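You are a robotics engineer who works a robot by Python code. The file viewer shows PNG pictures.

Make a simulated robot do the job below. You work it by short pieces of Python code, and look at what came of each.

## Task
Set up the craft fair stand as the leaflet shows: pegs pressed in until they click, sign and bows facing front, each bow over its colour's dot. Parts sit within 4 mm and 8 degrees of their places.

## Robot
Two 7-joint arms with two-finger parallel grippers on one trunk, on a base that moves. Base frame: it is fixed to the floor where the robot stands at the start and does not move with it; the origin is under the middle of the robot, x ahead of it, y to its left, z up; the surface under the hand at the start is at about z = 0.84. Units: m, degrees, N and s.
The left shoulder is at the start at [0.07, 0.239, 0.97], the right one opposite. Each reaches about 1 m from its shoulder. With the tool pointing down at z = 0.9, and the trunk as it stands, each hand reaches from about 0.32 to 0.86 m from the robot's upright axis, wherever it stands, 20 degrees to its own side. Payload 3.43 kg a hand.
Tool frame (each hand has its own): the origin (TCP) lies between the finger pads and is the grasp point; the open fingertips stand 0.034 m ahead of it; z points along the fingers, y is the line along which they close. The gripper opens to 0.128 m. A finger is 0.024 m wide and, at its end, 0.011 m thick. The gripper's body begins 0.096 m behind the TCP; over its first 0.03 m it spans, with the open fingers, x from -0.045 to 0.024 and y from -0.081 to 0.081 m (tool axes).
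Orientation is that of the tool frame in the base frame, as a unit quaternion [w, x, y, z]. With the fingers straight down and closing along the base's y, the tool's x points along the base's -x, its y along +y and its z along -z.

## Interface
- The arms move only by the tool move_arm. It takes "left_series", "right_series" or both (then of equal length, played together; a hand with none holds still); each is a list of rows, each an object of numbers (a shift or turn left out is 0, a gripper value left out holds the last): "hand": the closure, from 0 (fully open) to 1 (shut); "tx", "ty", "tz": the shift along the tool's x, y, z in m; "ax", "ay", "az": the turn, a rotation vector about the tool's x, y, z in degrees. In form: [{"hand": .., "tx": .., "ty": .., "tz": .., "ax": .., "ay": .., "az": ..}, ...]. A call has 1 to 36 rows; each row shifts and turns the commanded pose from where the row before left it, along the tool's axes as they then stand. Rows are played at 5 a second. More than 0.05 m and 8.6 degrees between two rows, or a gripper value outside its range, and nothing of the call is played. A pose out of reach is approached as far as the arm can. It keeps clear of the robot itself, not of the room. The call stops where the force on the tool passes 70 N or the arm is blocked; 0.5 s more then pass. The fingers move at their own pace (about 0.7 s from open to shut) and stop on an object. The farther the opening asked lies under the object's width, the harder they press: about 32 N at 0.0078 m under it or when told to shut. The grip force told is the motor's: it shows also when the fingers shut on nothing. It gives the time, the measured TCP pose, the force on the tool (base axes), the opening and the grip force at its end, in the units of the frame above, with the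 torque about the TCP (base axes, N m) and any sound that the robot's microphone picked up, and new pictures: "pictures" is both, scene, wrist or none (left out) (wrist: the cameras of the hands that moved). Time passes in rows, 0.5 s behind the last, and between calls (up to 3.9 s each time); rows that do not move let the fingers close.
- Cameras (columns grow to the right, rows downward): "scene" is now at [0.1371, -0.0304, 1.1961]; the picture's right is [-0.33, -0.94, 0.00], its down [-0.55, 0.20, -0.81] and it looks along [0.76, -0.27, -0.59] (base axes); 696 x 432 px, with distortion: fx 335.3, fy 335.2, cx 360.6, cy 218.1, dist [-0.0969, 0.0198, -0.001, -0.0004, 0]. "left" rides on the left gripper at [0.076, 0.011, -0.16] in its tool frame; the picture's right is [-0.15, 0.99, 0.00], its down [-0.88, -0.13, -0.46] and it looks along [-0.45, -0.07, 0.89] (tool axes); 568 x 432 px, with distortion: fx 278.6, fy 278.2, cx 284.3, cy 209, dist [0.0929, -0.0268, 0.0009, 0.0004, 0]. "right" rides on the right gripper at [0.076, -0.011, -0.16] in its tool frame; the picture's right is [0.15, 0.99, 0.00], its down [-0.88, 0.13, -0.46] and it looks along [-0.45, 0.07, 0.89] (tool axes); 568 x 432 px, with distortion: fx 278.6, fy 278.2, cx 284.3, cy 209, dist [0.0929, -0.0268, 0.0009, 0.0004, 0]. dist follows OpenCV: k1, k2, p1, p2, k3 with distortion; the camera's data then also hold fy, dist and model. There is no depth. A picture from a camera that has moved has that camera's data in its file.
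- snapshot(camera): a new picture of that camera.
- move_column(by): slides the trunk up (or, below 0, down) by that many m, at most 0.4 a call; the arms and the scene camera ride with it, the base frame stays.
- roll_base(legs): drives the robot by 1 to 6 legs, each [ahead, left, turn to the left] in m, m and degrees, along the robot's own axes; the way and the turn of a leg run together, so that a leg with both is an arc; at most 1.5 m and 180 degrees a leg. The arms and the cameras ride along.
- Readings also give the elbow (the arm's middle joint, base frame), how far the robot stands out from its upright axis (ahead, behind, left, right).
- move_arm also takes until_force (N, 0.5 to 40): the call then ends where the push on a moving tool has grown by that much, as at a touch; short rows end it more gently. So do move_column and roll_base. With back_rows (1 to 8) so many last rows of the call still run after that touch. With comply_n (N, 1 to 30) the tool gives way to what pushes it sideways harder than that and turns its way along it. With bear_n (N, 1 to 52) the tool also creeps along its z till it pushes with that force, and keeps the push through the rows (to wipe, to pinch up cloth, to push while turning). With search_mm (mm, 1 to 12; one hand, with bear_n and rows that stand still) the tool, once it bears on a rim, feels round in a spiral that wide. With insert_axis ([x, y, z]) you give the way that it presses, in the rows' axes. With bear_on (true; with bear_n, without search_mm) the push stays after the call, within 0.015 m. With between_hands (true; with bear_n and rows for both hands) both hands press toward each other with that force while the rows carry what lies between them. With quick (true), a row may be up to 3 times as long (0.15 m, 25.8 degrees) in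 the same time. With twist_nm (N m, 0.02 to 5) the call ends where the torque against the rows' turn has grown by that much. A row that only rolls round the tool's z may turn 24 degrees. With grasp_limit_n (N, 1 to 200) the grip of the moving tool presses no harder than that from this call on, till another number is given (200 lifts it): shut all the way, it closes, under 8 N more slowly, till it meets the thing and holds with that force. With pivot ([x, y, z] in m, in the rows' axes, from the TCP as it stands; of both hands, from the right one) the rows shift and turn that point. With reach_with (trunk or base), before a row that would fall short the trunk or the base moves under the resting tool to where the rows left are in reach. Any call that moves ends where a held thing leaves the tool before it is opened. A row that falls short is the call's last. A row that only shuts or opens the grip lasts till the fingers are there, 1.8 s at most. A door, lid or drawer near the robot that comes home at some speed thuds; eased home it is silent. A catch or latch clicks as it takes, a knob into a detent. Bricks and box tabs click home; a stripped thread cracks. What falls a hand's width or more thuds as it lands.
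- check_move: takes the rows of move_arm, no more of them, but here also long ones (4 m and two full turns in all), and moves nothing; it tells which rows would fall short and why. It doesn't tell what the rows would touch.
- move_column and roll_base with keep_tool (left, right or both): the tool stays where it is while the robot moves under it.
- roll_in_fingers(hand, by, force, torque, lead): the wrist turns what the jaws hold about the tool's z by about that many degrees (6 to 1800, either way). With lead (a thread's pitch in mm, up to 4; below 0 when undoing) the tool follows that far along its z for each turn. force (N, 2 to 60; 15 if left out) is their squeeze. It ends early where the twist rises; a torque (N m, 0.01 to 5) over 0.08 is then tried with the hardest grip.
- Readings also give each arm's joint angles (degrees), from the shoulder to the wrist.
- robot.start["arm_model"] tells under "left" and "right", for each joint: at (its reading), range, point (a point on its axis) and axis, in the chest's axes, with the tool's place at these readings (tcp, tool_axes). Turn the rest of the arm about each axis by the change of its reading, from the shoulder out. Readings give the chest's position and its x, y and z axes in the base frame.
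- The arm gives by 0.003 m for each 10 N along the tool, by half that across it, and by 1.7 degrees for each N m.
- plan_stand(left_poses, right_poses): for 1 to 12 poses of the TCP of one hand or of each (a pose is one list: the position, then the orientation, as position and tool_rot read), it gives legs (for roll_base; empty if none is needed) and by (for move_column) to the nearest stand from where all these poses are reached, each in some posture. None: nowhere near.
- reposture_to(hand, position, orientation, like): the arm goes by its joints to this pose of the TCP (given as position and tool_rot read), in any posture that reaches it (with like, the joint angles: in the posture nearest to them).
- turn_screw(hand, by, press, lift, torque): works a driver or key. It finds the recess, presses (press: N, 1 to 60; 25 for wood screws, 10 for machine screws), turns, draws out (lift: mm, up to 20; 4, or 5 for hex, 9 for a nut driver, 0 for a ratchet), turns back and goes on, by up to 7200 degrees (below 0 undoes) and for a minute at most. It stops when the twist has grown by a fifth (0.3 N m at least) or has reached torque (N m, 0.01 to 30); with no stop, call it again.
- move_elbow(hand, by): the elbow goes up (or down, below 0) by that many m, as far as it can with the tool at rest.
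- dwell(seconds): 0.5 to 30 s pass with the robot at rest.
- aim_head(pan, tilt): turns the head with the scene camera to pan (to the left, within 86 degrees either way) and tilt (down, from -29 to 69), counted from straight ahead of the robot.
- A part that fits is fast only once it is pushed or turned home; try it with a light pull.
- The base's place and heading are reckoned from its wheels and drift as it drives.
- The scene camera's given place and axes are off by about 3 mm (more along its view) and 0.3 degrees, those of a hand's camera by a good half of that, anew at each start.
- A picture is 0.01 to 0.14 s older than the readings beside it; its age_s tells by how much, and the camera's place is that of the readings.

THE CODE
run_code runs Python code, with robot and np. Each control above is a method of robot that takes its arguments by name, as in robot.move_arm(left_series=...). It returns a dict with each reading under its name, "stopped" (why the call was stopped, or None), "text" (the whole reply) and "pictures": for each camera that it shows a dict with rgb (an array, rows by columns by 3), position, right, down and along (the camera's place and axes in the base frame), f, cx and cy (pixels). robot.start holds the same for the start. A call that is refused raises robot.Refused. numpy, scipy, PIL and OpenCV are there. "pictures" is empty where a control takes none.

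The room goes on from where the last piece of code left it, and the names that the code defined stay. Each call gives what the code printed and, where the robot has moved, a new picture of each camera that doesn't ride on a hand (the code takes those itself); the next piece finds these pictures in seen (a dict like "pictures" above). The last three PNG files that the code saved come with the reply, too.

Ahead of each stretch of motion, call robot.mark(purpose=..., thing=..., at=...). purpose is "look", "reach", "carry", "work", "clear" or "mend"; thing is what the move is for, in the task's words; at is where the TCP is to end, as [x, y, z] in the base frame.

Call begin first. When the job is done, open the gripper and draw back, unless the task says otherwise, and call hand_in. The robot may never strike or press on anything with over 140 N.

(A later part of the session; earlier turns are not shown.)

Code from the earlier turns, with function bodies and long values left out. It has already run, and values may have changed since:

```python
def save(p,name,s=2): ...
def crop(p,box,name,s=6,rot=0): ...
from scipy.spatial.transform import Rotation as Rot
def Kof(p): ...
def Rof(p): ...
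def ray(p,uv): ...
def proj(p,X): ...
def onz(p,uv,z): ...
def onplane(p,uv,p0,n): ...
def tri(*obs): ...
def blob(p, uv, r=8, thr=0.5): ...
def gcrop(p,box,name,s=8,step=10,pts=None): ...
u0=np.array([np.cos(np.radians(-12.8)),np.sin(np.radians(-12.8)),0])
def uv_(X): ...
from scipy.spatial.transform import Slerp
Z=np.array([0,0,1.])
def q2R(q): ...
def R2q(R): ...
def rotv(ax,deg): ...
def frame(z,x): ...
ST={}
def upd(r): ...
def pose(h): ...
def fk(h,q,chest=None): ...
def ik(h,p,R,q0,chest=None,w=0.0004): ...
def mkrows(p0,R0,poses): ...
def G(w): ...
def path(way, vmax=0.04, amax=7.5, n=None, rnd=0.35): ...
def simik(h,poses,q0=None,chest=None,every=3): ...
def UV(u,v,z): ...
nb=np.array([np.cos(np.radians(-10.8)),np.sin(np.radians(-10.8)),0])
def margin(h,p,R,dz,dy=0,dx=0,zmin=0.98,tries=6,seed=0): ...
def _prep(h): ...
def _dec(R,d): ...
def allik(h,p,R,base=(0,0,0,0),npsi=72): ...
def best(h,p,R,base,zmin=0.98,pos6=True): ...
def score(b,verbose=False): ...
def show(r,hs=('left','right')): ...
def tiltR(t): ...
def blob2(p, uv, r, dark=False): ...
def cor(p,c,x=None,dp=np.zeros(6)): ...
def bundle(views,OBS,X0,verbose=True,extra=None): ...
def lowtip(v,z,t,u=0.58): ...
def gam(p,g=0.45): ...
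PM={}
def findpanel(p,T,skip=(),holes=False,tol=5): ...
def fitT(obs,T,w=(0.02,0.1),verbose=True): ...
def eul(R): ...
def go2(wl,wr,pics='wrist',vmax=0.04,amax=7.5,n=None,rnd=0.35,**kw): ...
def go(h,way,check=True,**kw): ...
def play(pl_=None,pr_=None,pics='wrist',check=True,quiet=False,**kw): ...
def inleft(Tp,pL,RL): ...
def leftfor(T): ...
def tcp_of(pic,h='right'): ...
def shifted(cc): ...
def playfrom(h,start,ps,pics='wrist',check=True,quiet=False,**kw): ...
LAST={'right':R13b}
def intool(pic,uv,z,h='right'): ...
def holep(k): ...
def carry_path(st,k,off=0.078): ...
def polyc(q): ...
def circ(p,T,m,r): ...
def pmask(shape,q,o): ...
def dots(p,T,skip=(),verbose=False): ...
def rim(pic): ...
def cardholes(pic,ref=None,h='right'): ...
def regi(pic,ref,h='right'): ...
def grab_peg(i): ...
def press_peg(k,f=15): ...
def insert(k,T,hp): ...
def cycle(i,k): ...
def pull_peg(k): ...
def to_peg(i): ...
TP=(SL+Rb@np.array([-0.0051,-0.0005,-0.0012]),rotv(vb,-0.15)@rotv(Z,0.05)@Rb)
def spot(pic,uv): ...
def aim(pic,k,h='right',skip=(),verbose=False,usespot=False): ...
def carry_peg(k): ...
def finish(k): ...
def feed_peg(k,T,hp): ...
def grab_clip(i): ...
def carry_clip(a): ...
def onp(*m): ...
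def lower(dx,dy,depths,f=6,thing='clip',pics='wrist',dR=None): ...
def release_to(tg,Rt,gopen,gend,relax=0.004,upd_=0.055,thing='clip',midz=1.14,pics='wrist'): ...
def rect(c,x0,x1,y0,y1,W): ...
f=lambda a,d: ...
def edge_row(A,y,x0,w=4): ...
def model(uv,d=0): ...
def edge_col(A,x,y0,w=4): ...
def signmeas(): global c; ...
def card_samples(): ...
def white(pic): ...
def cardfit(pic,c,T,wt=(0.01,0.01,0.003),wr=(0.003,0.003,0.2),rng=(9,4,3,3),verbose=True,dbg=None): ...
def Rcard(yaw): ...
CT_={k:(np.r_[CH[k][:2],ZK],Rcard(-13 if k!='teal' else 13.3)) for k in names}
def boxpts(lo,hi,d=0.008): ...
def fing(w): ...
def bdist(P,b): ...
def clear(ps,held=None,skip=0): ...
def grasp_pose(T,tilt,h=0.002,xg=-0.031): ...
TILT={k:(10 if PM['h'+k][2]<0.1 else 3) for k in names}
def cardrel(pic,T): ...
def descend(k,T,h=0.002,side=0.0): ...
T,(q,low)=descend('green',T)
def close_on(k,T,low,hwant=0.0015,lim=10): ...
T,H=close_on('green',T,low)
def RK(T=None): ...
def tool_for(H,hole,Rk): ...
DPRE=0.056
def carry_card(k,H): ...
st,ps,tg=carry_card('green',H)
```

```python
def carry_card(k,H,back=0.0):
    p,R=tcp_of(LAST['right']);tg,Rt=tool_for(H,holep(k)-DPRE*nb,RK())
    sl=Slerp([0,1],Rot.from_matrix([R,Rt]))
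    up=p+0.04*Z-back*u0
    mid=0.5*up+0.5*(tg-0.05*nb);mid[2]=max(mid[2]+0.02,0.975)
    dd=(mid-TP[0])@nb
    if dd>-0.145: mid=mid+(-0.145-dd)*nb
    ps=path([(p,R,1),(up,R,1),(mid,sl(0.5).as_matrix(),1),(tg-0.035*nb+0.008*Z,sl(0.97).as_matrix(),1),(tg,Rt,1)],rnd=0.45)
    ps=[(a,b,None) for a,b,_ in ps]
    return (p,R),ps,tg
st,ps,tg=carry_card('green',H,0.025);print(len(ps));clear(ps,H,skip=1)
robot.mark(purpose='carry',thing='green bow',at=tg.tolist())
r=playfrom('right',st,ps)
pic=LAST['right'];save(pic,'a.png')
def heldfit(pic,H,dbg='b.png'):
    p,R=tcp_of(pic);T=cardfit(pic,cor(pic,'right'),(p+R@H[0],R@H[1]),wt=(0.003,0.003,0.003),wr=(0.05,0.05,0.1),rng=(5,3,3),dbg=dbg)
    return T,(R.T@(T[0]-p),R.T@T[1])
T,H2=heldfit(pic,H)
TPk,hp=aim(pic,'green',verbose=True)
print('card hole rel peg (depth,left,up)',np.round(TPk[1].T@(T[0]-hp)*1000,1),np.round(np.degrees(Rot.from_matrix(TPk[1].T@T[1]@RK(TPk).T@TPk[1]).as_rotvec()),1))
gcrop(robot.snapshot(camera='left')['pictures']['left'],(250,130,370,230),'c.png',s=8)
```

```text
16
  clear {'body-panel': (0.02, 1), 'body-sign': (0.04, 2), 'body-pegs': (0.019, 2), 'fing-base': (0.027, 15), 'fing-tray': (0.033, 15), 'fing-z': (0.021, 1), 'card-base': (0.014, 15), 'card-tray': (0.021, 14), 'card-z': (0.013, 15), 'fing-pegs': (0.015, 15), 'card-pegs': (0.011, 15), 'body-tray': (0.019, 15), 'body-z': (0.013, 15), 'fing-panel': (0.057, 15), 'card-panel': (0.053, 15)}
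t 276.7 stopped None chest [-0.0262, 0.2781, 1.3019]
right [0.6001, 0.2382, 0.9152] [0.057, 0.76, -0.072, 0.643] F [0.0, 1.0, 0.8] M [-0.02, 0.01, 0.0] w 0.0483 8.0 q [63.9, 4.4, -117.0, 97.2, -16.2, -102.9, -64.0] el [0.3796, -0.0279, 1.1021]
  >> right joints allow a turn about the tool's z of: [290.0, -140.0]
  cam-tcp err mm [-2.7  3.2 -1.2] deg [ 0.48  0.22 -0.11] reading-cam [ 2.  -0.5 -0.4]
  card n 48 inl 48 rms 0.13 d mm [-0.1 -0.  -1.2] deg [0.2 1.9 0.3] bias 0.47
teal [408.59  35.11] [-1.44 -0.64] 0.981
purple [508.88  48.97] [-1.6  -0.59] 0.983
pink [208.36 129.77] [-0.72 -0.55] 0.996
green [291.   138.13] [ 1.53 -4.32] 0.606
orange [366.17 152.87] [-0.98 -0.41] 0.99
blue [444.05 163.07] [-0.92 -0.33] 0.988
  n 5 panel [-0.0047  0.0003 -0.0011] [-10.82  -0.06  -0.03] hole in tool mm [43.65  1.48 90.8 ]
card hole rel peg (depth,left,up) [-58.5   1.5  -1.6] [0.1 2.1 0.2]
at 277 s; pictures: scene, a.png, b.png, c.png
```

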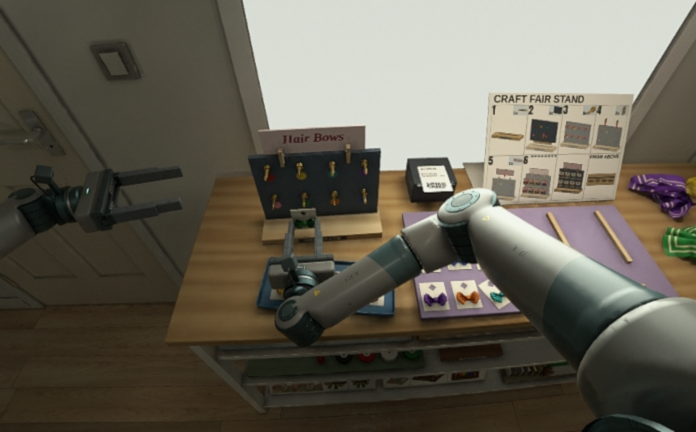

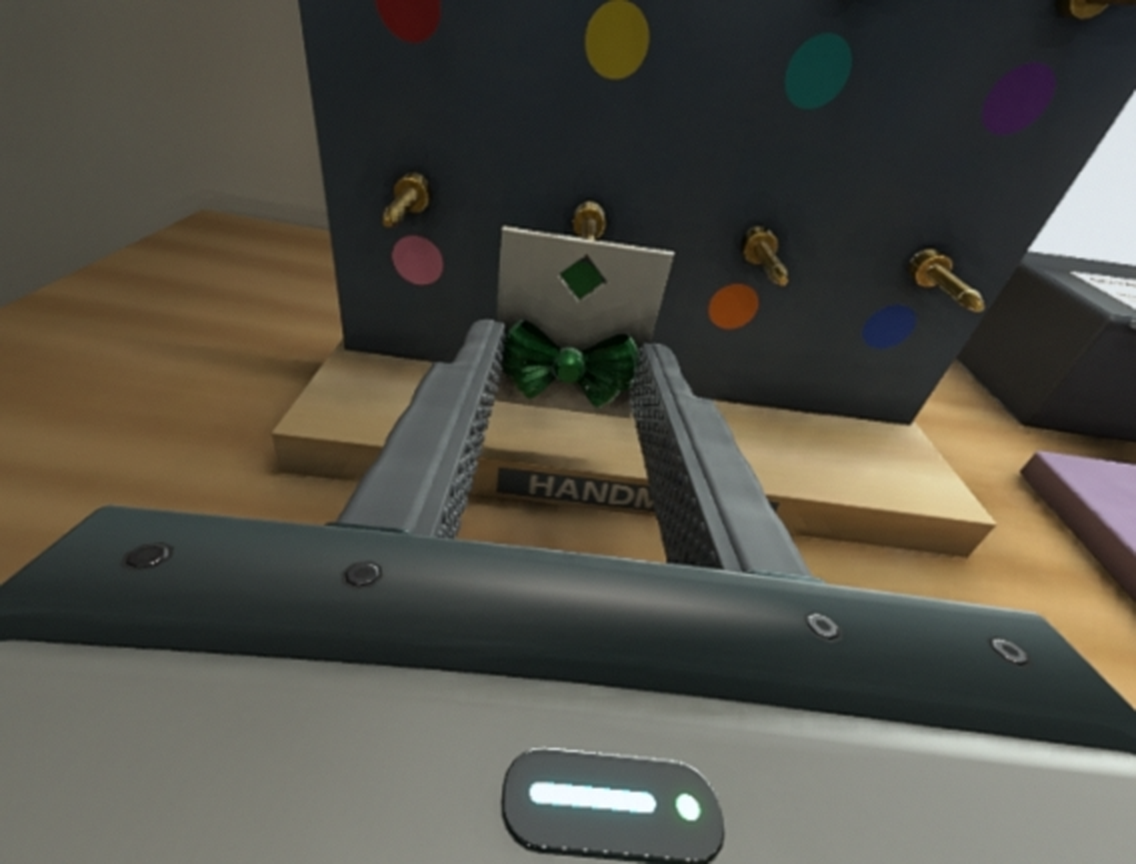

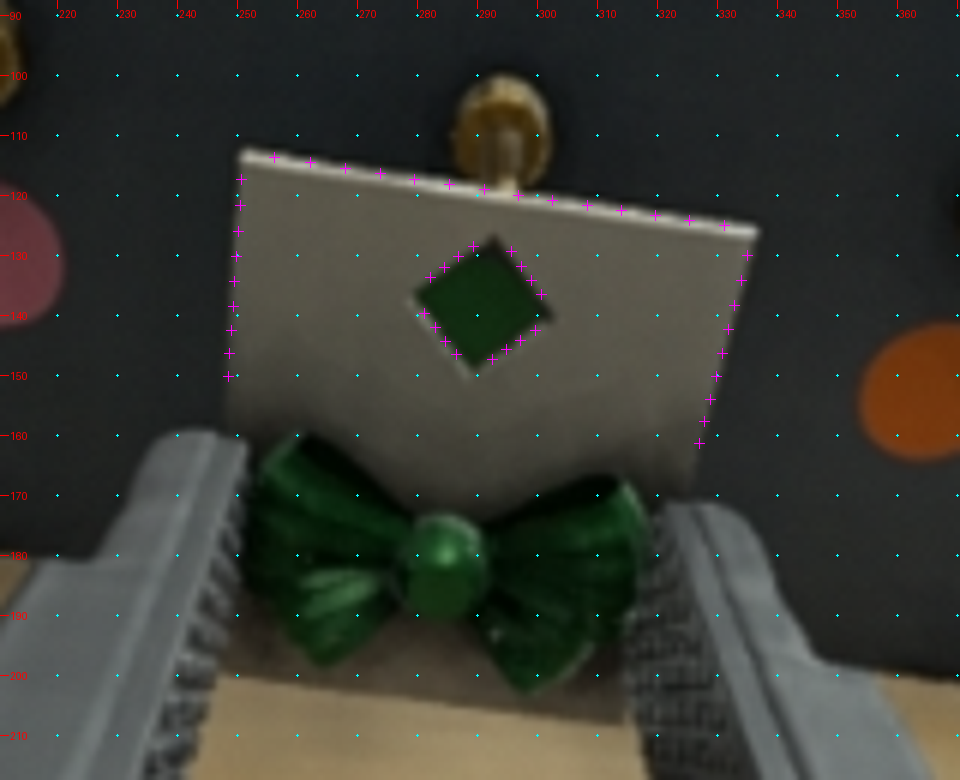

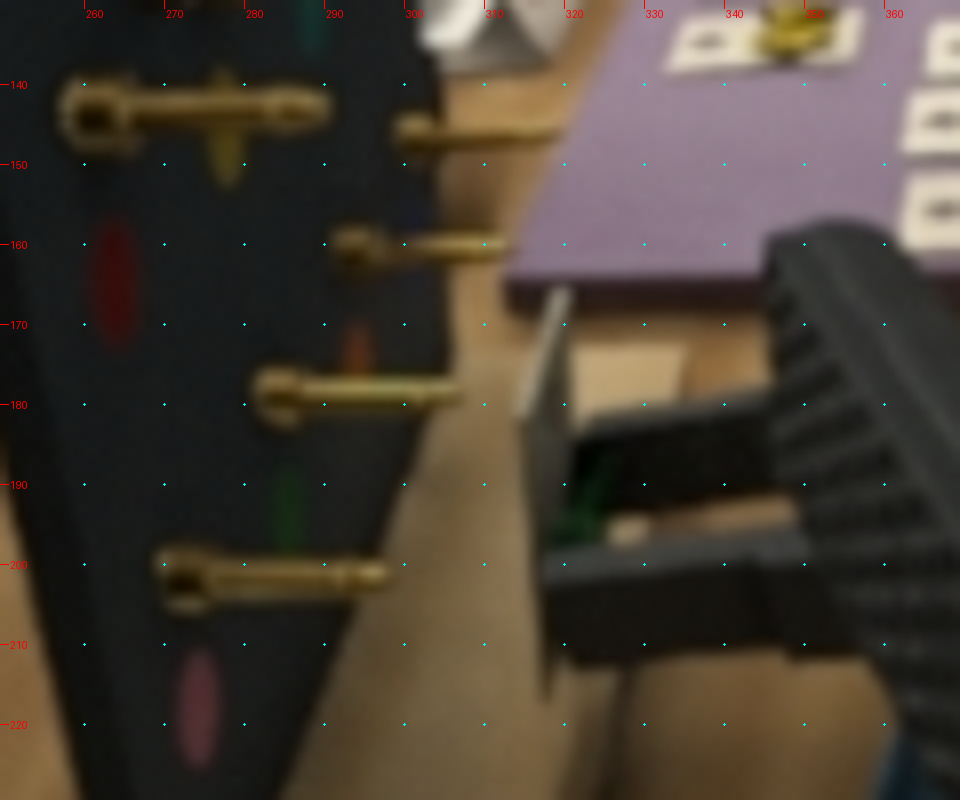

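```python
DFIN=0.0208
def thread(k,H,TPk,hp,drop=0.0032,f=3):
    p,R=tcp_of(LAST['right']);Rk=RK(TPk);n=TPk[1][:,0];up=TPk[1][:,2]
    rel=TPk[1].T@(p+R@H[0]-hp);print('  hole rel peg',np.round(rel*1000,1))
    d0=-rel[0]
    way=[(d0-0.003,0),(0.5*(d0-0.003+0.044),0),(0.044,0),(0.039,0),(0.034,0),(0.029,0),(0.0245,0.3*drop),(DFIN+0.001,0.7*drop),(DFIN,drop)]
    ps=[tool_for(H,hp-d*n-z*up,Rk)+(None,) for d,z in way]
    robot.mark(purpose='carry',thing=k+' bow',at=ps[-1][0].tolist())
    r=playfrom('right',(p,R),ps,until_force=f)
    return r
r=thread('green',H,TPk,hp)
pic=LAST['right'];T,H2=heldfit(pic,H)
TPk,hp=aim(pic,'green')
p,R=tcp_of(pic);print('hole rel peg',np.round(TPk[1].T@(p+R@H[0]-hp)*1000,1))
gcrop(robot.snapshot(camera='left')['pictures']['left'],(250,130,370,230),'c.png',s=8)
```

```text
hole rel peg [-59.7   1.5  -1.5]
t 279.0 stopped None chest [-0.0261, 0.2781, 1.3019]
right [0.6393, 0.2301, 0.9139] [0.057, 0.758, -0.063, 0.646] F [0.1, -0.4, 0.1] M [0.01, 0.01, 0.01] w 0.0483 8.0 q [65.2, 5.0, -116.2, 92.2, -15.6, -96.6, -63.9] el [0.3877, -0.0334, 1.1099]
  >> right joints allow a turn about the tool's z of: [290.0, -140.0]
  cam-tcp err mm [-0.1 -1.3 -0. ] deg [-0.2  -0.17  0.49] reading-cam [3.4 1.7 0.2]
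  card n 47 inl 44 rms 0.16 d mm [ 0.1  0.  -0.5] deg [0.6 2.3 0.2] bias 0.38
  n 4 panel [-0.0052 -0.0013 -0.0016] [-10.86  -0.09  -0.05] hole in tool mm [37.94  0.65 51.75]
hole rel peg [-20.2   0.7  -2.5]
at 279 s; pictures: scene, b.png, c.png
```

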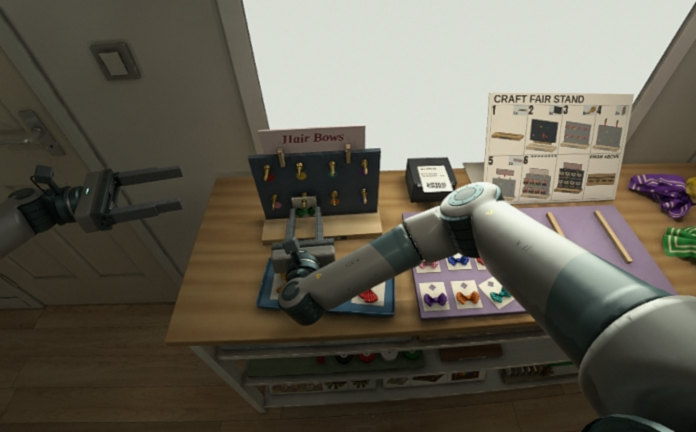

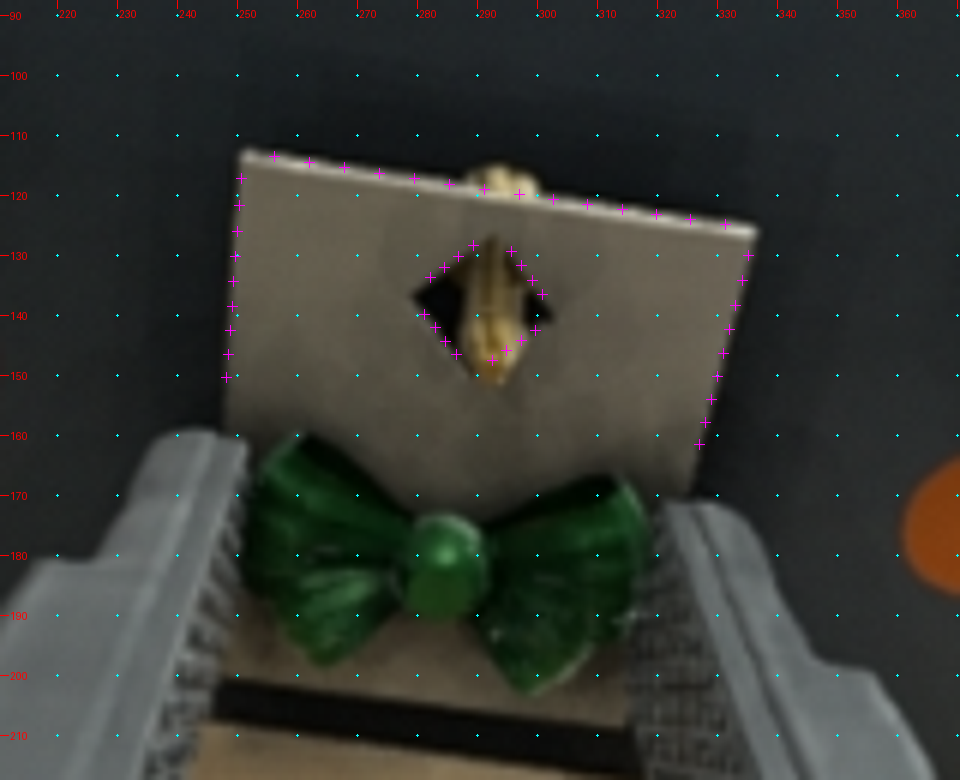

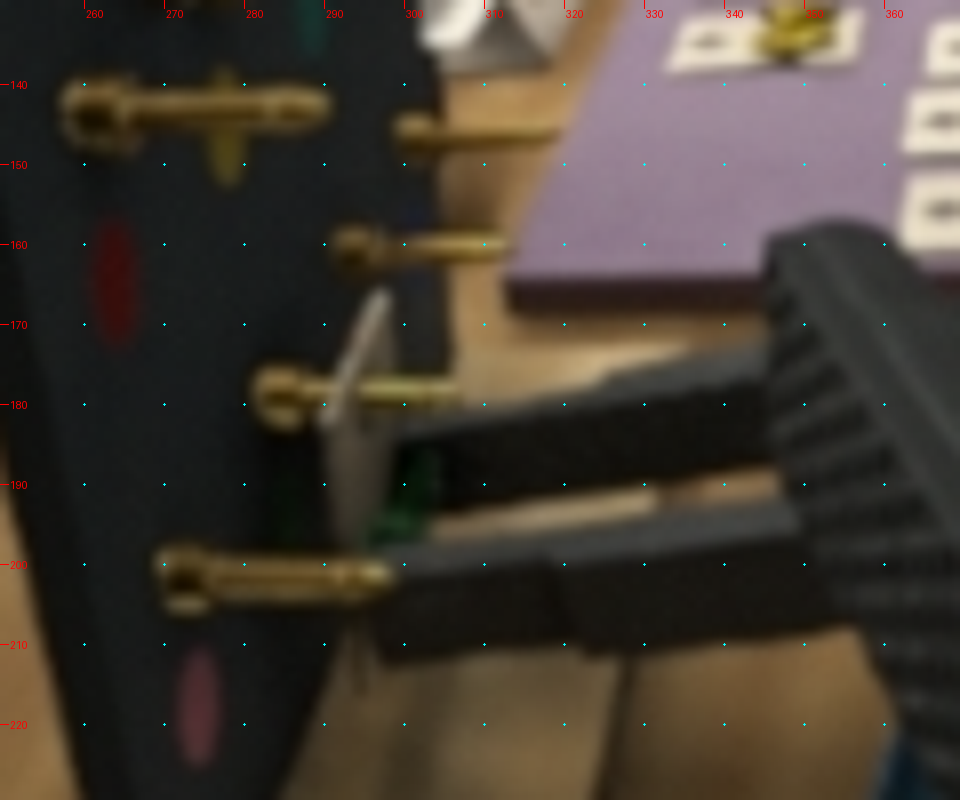

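```python
def next_card(k,sink=0.001,gap=0.058,dry=False,side=0.0):
    p,R=tcp_of(LAST['right']);g=G(gap);p1=p-sink*Z
    pg,Rg=grasp_pose(CT_[k],TILT[k]);pre=pg-0.037*Rg[:,2]+side*CT_[k][1][:,1]
    sl=Slerp([0,1],Rot.from_matrix([R,Rg]))
    back=p1-0.05*nb+0.008*Z;over=pre-0.035*Rg[:,2]
    mid=0.5*back+0.5*over;mid[2]=max(mid[2]+0.015,0.98)
    dd=(mid-TP[0])@nb
    if dd>-0.15: mid=mid+(-0.15-dd)*nb
    ps=[(p1,R,None),(p1,R,G(0.058))]+path([(p1,R,G(0.058)),(back,R,G(0.058)),(mid,sl(0.5).as_matrix(),g),(over,sl(0.97).as_matrix(),g),(pre,Rg,g)],rnd=0.45)
    clear(ps,skip=4)
    if dry: print(robot.check_move(right_series=mkrows(p,R,ps))['text']);return
    robot.mark(purpose='reach',thing=k+' bow',at=pre.tolist())
    r=playfrom('right',(p,R),ps)
    pic=LAST['right'];T=cardfit(pic,cor(pic,'right'),CT_[k],dbg='b.png');print('  card',np.round(uv_(T[0]),4),np.degrees(np.arctan2(T[1][1,0],T[1][0,0])).round(1));cardrel(pic,T)
    return T
T=next_card('pink')
gcrop(robot.snapshot(camera='left')['pictures']['left'],(250,130,370,230),'c.png',s=8)
gcrop(robot.snapshot(camera='scene')['pictures']['scene'],(240,120,400,250),'a.png',s=7)
```

```text
clear {'body-tray': (0.042, 4), 'body-z': (0.036, 4), 'fing-pegs': (0.034, 4), 'fing-base': (0.045, 4), 'fing-tray': (0.039, 4), 'fing-z': (0.023, 17), 'body-pegs': (0.043, 17), 'body-panel': (0.059, 17)}
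t 283.3 stopped None chest [-0.0255, 0.2749, 1.3052]
right [0.491, -0.0252, 0.935] [-0.009, 0.99, -0.113, -0.089] F [-0.6, -1.2, 0.4] M [0.02, -0.02, -0.01] w 0.0574 0.1 q [74.4, 41.9, -88.0, 100.7, 86.0, -88.4, -116.3] el [0.2952, -0.2737, 1.2152]
  >> right joints allow a turn about the tool's z of: [290.0, -50.0]
  cam-tcp err mm [2.4 1.3 3.8] deg [-0.12  0.36 -0.09] reading-cam [-1.6 -0.7 -2.3]
  card n 48 inl 48 rms 0.14 d mm [-0.1  2.   0.7] deg [0. 0. 0.] bias 0.11
  card [0.5024 0.0854 0.8602] -13.0
  tip in card mm [-22.7  -0.3  43.6] low corner over card 41.5
at 283 s; pictures: scene, b.png, c.png, a.png
```

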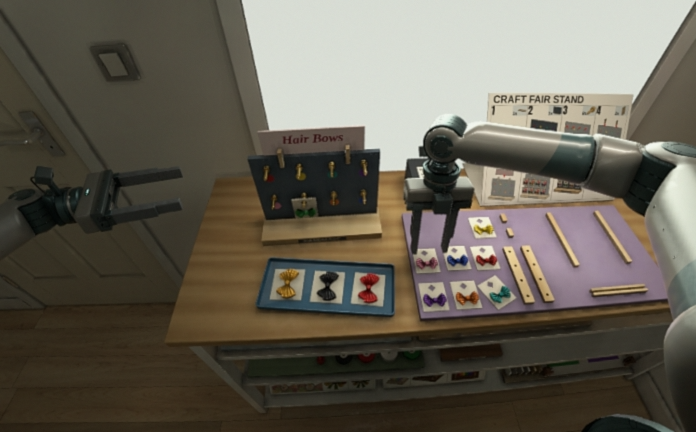

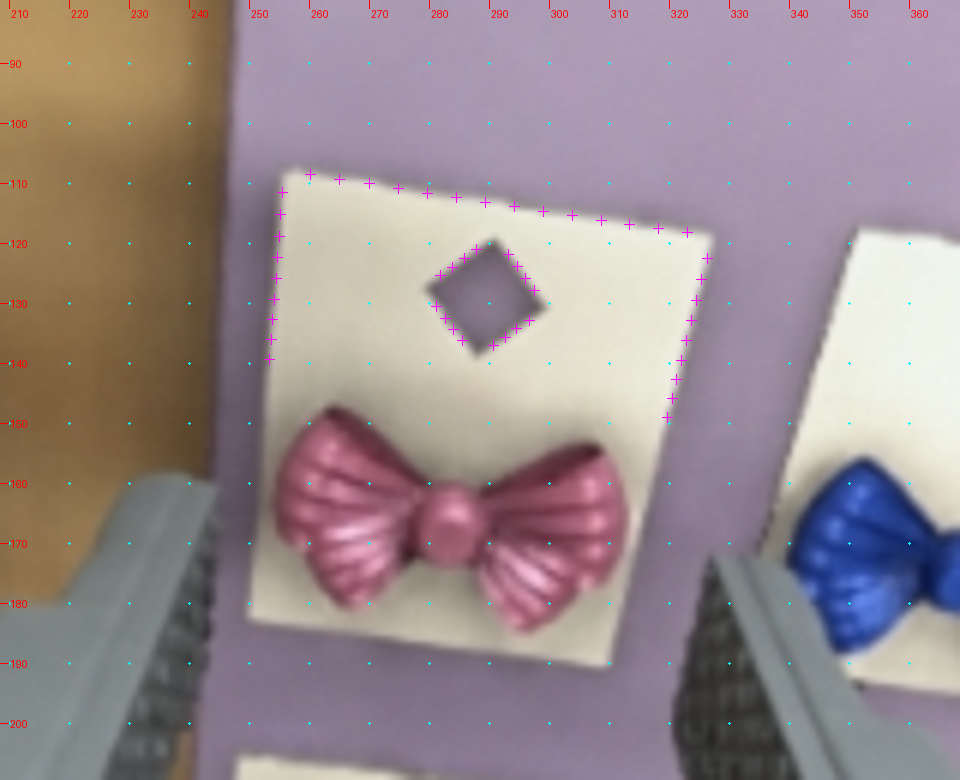

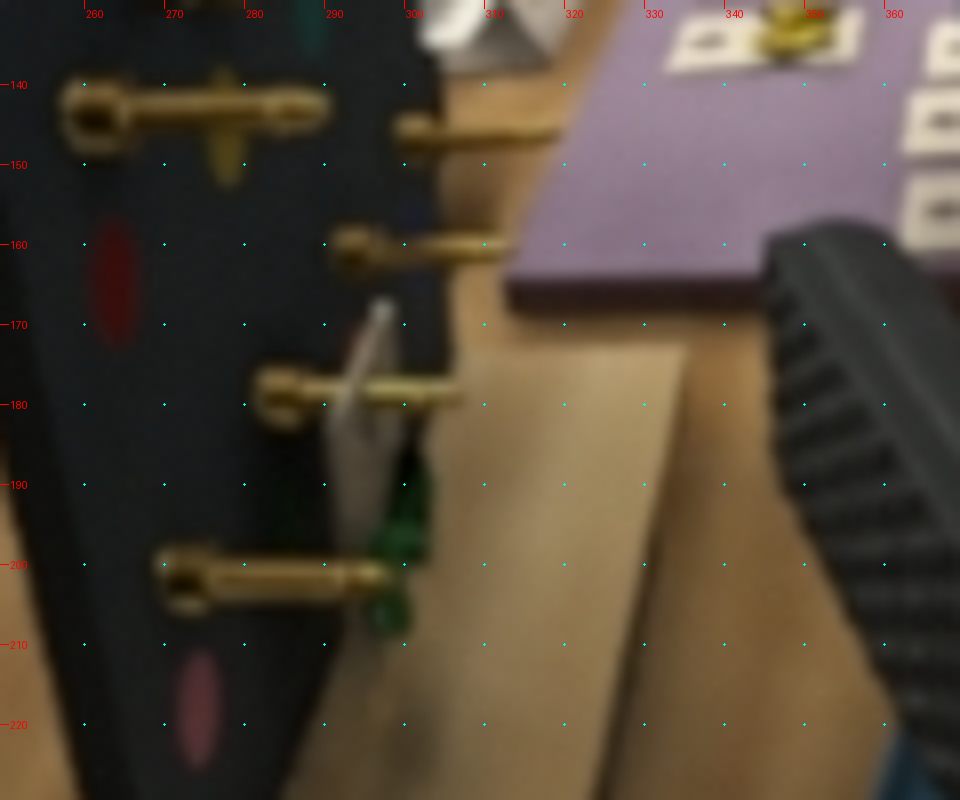

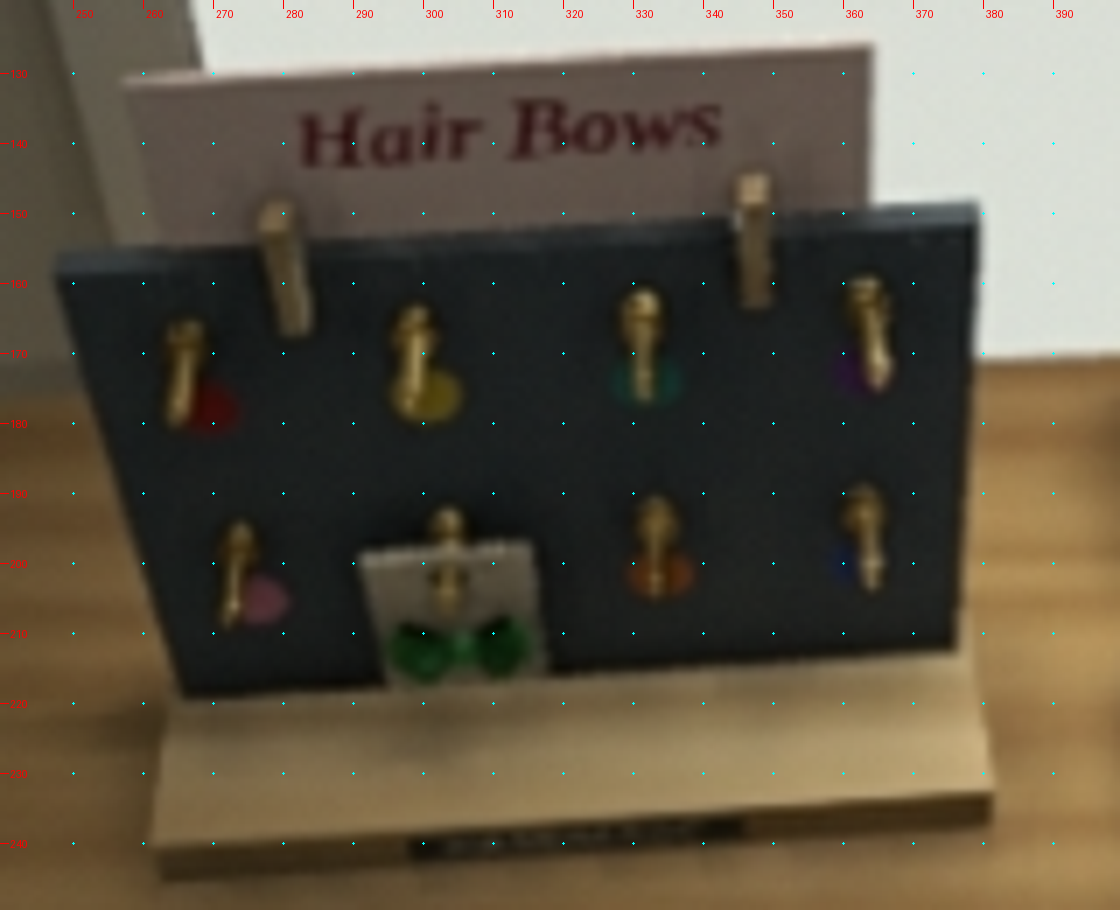

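```python
HUNG=['green']
def pick(k,T,side=0.0):
    T,(q,low)=descend(k,T,h=0.0017,side=side)
    assert ST['stopped'] is None and abs(q[1])<0.003 and abs(q[0]+0.031)<0.004,'check'
    T,H=close_on(k,T,low)
    assert 0.046<ST['right_width']<0.051,'width'
    return H
def bring(k,H,back=0.0):
    st,ps,tg=carry_card(k,H,back);clear(ps,H,skip=1)
    robot.mark(purpose='carry',thing=k+' bow',at=tg.tolist())
    r=playfrom('right',st,ps)
    pic=LAST['right'];save(pic,'a.png');T,H2=heldfit(pic,H);return pic
H=pick('pink',T)
pic=bring('pink',H)
TPk,hp=aim(pic,'pink',skip=HUNG+['pink'],verbose=True)
p,R=tcp_of(pic);print('hole rel peg',np.round(TPk[1].T@(p+R@H[0]-hp)*1000,1))
```

```text
t 285.4 stopped None chest [-0.0256, 0.275, 1.3052]
right [0.4849, -0.0216, 0.8953] [-0.012, 0.99, -0.114, -0.084] F [-0.2, 0.1, 1.2] M [-0.02, -0.02, 0.04] w 0.0573 0.0 q [70.8, 41.6, -89.0, 100.2, 82.5, -85.0, -116.2] el [0.291, -0.2734, 1.1929]
  >> right joints allow a turn about the tool's z of: [290.0, -50.0]
  cam-tcp err mm [ 1.6  0.4 -1.1] deg [ 0.17 -0.23 -0.11] reading-cam [-1.1  0.4 -1.1]
  card n 48 inl 48 rms 0.14 d mm [ 1.1 -1.  -0.5] deg [-0.   0.   0.2] bias 0.11
  tip in card mm [-30.5   2.    3.2] low corner over card 1.1
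t 286.5 stopped None chest [-0.0259, 0.2748, 1.3052]
right [0.4847, -0.0218, 0.8952] [-0.009, 0.99, -0.113, -0.085] F [0.8, -0.3, 2.7] M [0.03, -0.01, -0.01] w 0.0487 9.1 q [70.8, 41.5, -89.1, 100.2, 82.4, -85.2, -116.0] el [0.2894, -0.2725, 1.1924]
  >> right joints allow a turn about the tool's z of: [290.0, -50.0]
  cam-tcp err mm [-0.1 -0.4 -0.3] deg [-0.42  0.08 -0.14] reading-cam [-1.2  0.6 -1. ]
  card n 48 inl 48 rms 0.16 d mm [ 0.5  1.  -0.1] deg [ 0.2  0.4 -1.2] bias 0.1
  tip in card mm [-31.1  -0.2   2.8] low corner over card 1.0
  held [31.1  0.2 31.7]
  clear {'body-panel': (0.056, 2), 'body-pegs': (0.043, 2), 'fing-tray': (0.034, 15), 'fing-z': (0.022, 1), 'card-tray': (0.021, 14), 'card-z': (0.013, 15), 'card-pegs': (0.011, 15), 'fing-pegs': (0.015, 15), 'body-tray': (0.019, 15), 'body-z': (0.013, 15), 'card-base': (0.014, 15), 'fing-base': (0.027, 15), 'fing-panel': (0.057, 15), 'card-panel': (0.053, 15)}
t 290.3 stopped None chest [-0.0252, 0.2774, 1.3019]
right [0.6117, 0.3054, 0.9205] [0.067, 0.759, -0.072, 0.644] F [-0.7, -0.1, -0.7] M [0.0, 0.01, -0.01] w 0.0483 8.3 q [66.0, -6.1, -119.3, 87.8, -8.6, -103.3, -61.7] el [0.3935, 0.051, 1.1157]
  >> right joints allow a turn about the tool's z of: [260.0, -140.0]
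  cam-tcp err mm [-4.5 -0.5  1.7] deg [ 0.4  -0.09 -0.1 ] reading-cam [ 1.2 -0.9  0.9]
  card n 48 inl 47 rms 0.13 d mm [-0.1 -0.  -1.2] deg [-0.4  2.   0.1] bias 0.45
yellow [400.19  42.9 ] [-0.96 -1.09] 0.987
teal [496.01  57.6 ] [-1.41 -1.18] 0.978
orange [434.57 166.65] [-0.7  -1.14] 0.995
blue [510.27 176.93] [-0.73 -1.06] 0.98
  n 4 panel [-0.0041 -0.0001 -0.0007] [-10.79  -0.06  -0.05] hole in tool mm [39.69 -2.42 92.67]
hole rel peg [-61.6  -2.1   1.4]
at 290 s; pictures: scene, a.png, b.png
```

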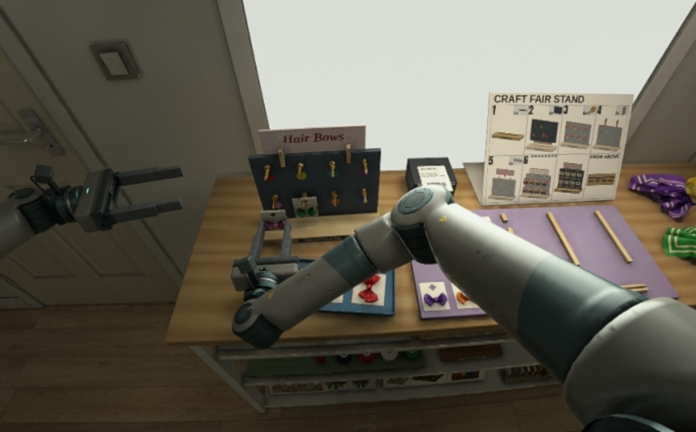

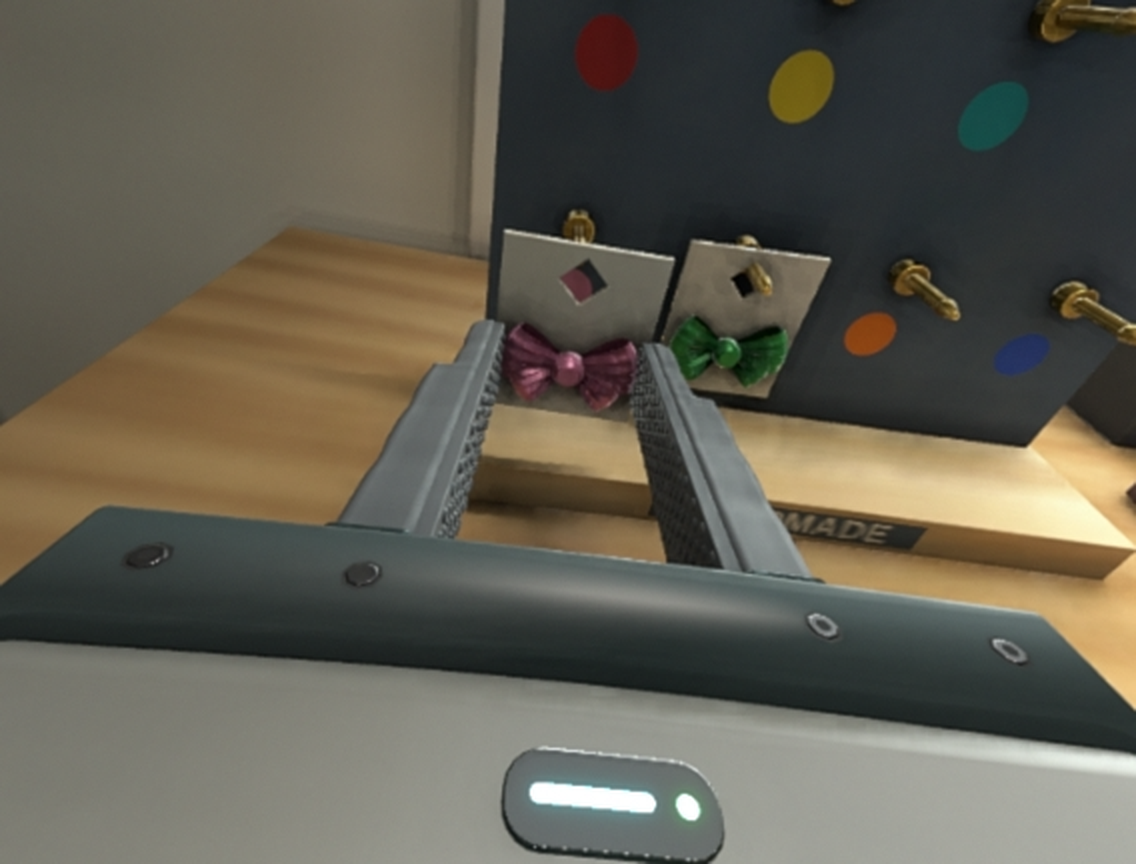

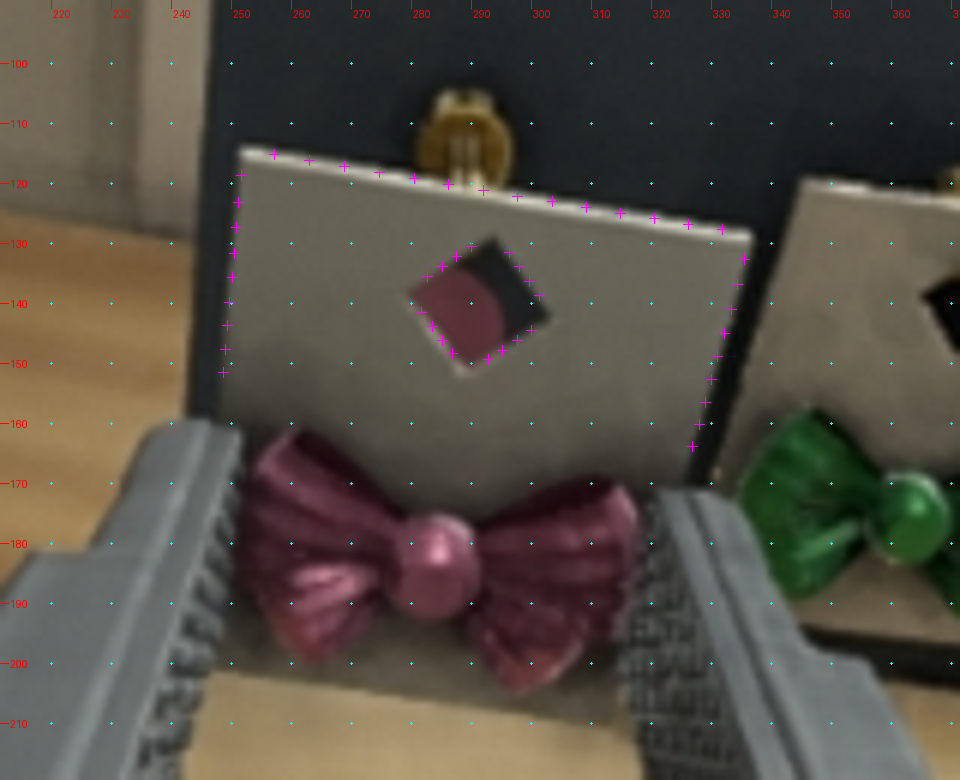

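```python
def hungfit(pic,k,TPk,dbg=None):
    Rk=RK(TPk);hp=TPk[0]+TPk[1]@PM['h'+k]
    T=cardfit(pic,cor(pic,'right'),(hp+TPk[1]@np.array([-0.0208,0,-0.004]),Rk),wt=(0.003,0.002,0.005),wr=(0.15,0.15,0.15),rng=(5,3,3),dbg=dbg,verbose=False)
    print('  hung',k,np.round(TPk[1].T@(T[0]-hp)*1000,1),'deg(roll,pitch,yaw)',np.round(np.degrees(Rot.from_matrix(TPk[1].T@T[1]@Rk.T@TPk[1]).as_rotvec()),1));return T
hungfit(pic,'green',TPk,'c.png')
def hang(k,H,TPk,hp,aimf=None):
    r=thread(k,H,TPk,hp)
    pic=LAST['right'];T,H2=heldfit(pic,H,dbg='a.png')
    TPk,hp=(aimf or (lambda pic,k:aim(pic,k,skip=HUNG+[k])))(pic,k)
    p,R=tcp_of(pic);rel=TPk[1].T@(p+R@H[0]-hp);print('  hole rel peg',np.round(rel*1000,1),'shift in grip',np.round((H2[0]-H[0])*1000,1))
    ok=ST['stopped'] is None and abs(rel[0]+DFIN)<0.002 and np.linalg.norm(H2[0]-H[0])<0.0025
    return ok,rel
ok,rel=hang('pink',H,TPk,hp);print(ok)
```

```text
hung green [-23.4   0.7  -3.5] deg(roll,pitch,yaw) [0.5 0.1 2.9]
  hole rel peg [-61.6  -2.1   1.4]
t 292.8 stopped None chest [-0.0254, 0.2774, 1.3032]
right [0.6528, 0.3005, 0.9134] [0.068, 0.758, -0.066, 0.645] F [-2.1, -0.8, 1.8] M [-0.01, -0.1, -0.01] w 0.0483 9.1 q [66.9, -6.5, -119.6, 81.1, -7.6, -96.3, -61.1] el [0.395, 0.0513, 1.1225]
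  >> right joints allow a turn about the tool's z of: [260.0, -130.0]
  cam-tcp err mm [-0.7  1.2 -2.1] deg [-0.08 -0.08  0.32] reading-cam [ 2.7 -1.3  0.4]
  card n 47 inl 43 rms 0.16 d mm [ 0.4 -0.1  0.5] deg [ 0.6  2.4 -0.4] bias 0.26
  n 2 panel [-0.0049 -0.     -0.0015] [-10.77  -0.12  -0.12] hole in tool mm [38.76  1.42 51.52]
  hole rel peg [-20.8   1.2  -4.4] shift in grip [ 0.3  0.1 -0.6]
True
at 293 s; pictures: scene, c.png, a.png
```

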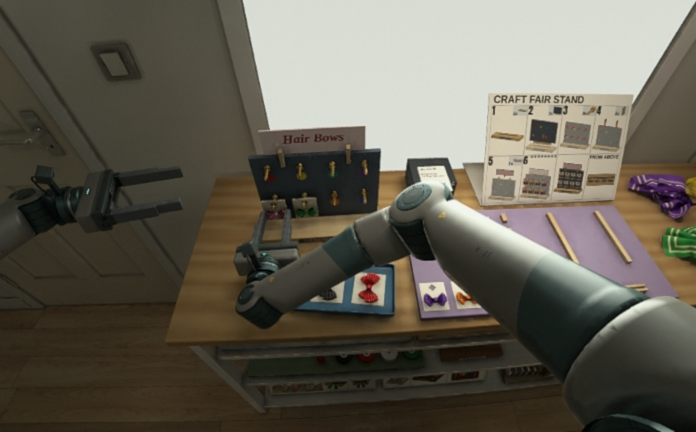

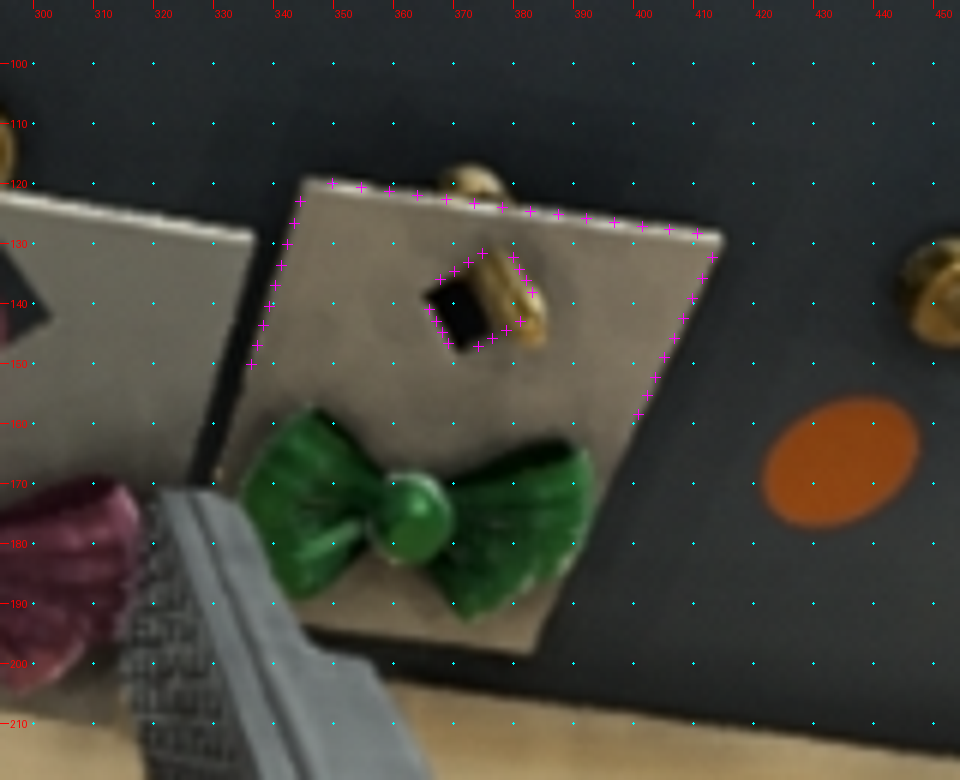

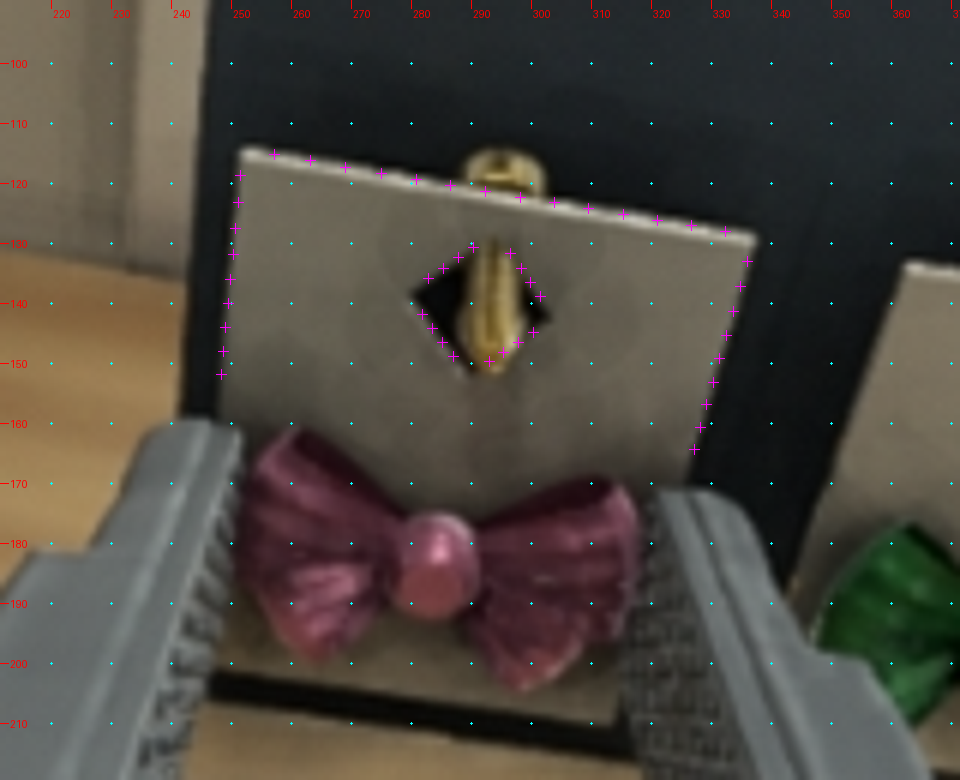

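```python
T=next_card('blue',sink=-0.0008,gap=0.057,side=0.001);HUNG.append('pink')
gcrop(robot.snapshot(camera='left')['pictures']['left'],(250,130,370,250),'c.png',s=7)
```

```text
clear {'body-tray': (0.042, 4), 'body-z': (0.036, 4), 'fing-pegs': (0.034, 4), 'fing-base': (0.045, 4), 'fing-tray': (0.039, 4), 'fing-z': (0.023, 17)}
t 297.0 stopped None chest [-0.0258, 0.2748, 1.3003]
right [0.4788, -0.098, 0.9342] [-0.01, 0.99, -0.113, -0.089] F [-0.7, 0.5, 0.4] M [0.0, 0.02, 0.0] w 0.0575 0.0 q [79.5, 49.6, -95.1, 100.7, 89.2, -83.9, -123.9] el [0.2602, -0.3133, 1.2435]
  >> right joints allow a turn about the tool's z of: [290.0, -40.0]
  cam-tcp err mm [4.6 0.5 3.4] deg [-0.13  0.17 -0.21] reading-cam [-2.5 -0.3 -2.7]
  card n 48 inl 48 rms 0.15 d mm [2.  1.2 0.1] deg [-0. -0.  0.] bias 0.11
  card [0.5073 0.0101 0.8596] -13.0
  tip in card mm [-22.3   1.2  43.9] low corner over card 41.8
at 297 s; pictures: scene, b.png, c.png
```

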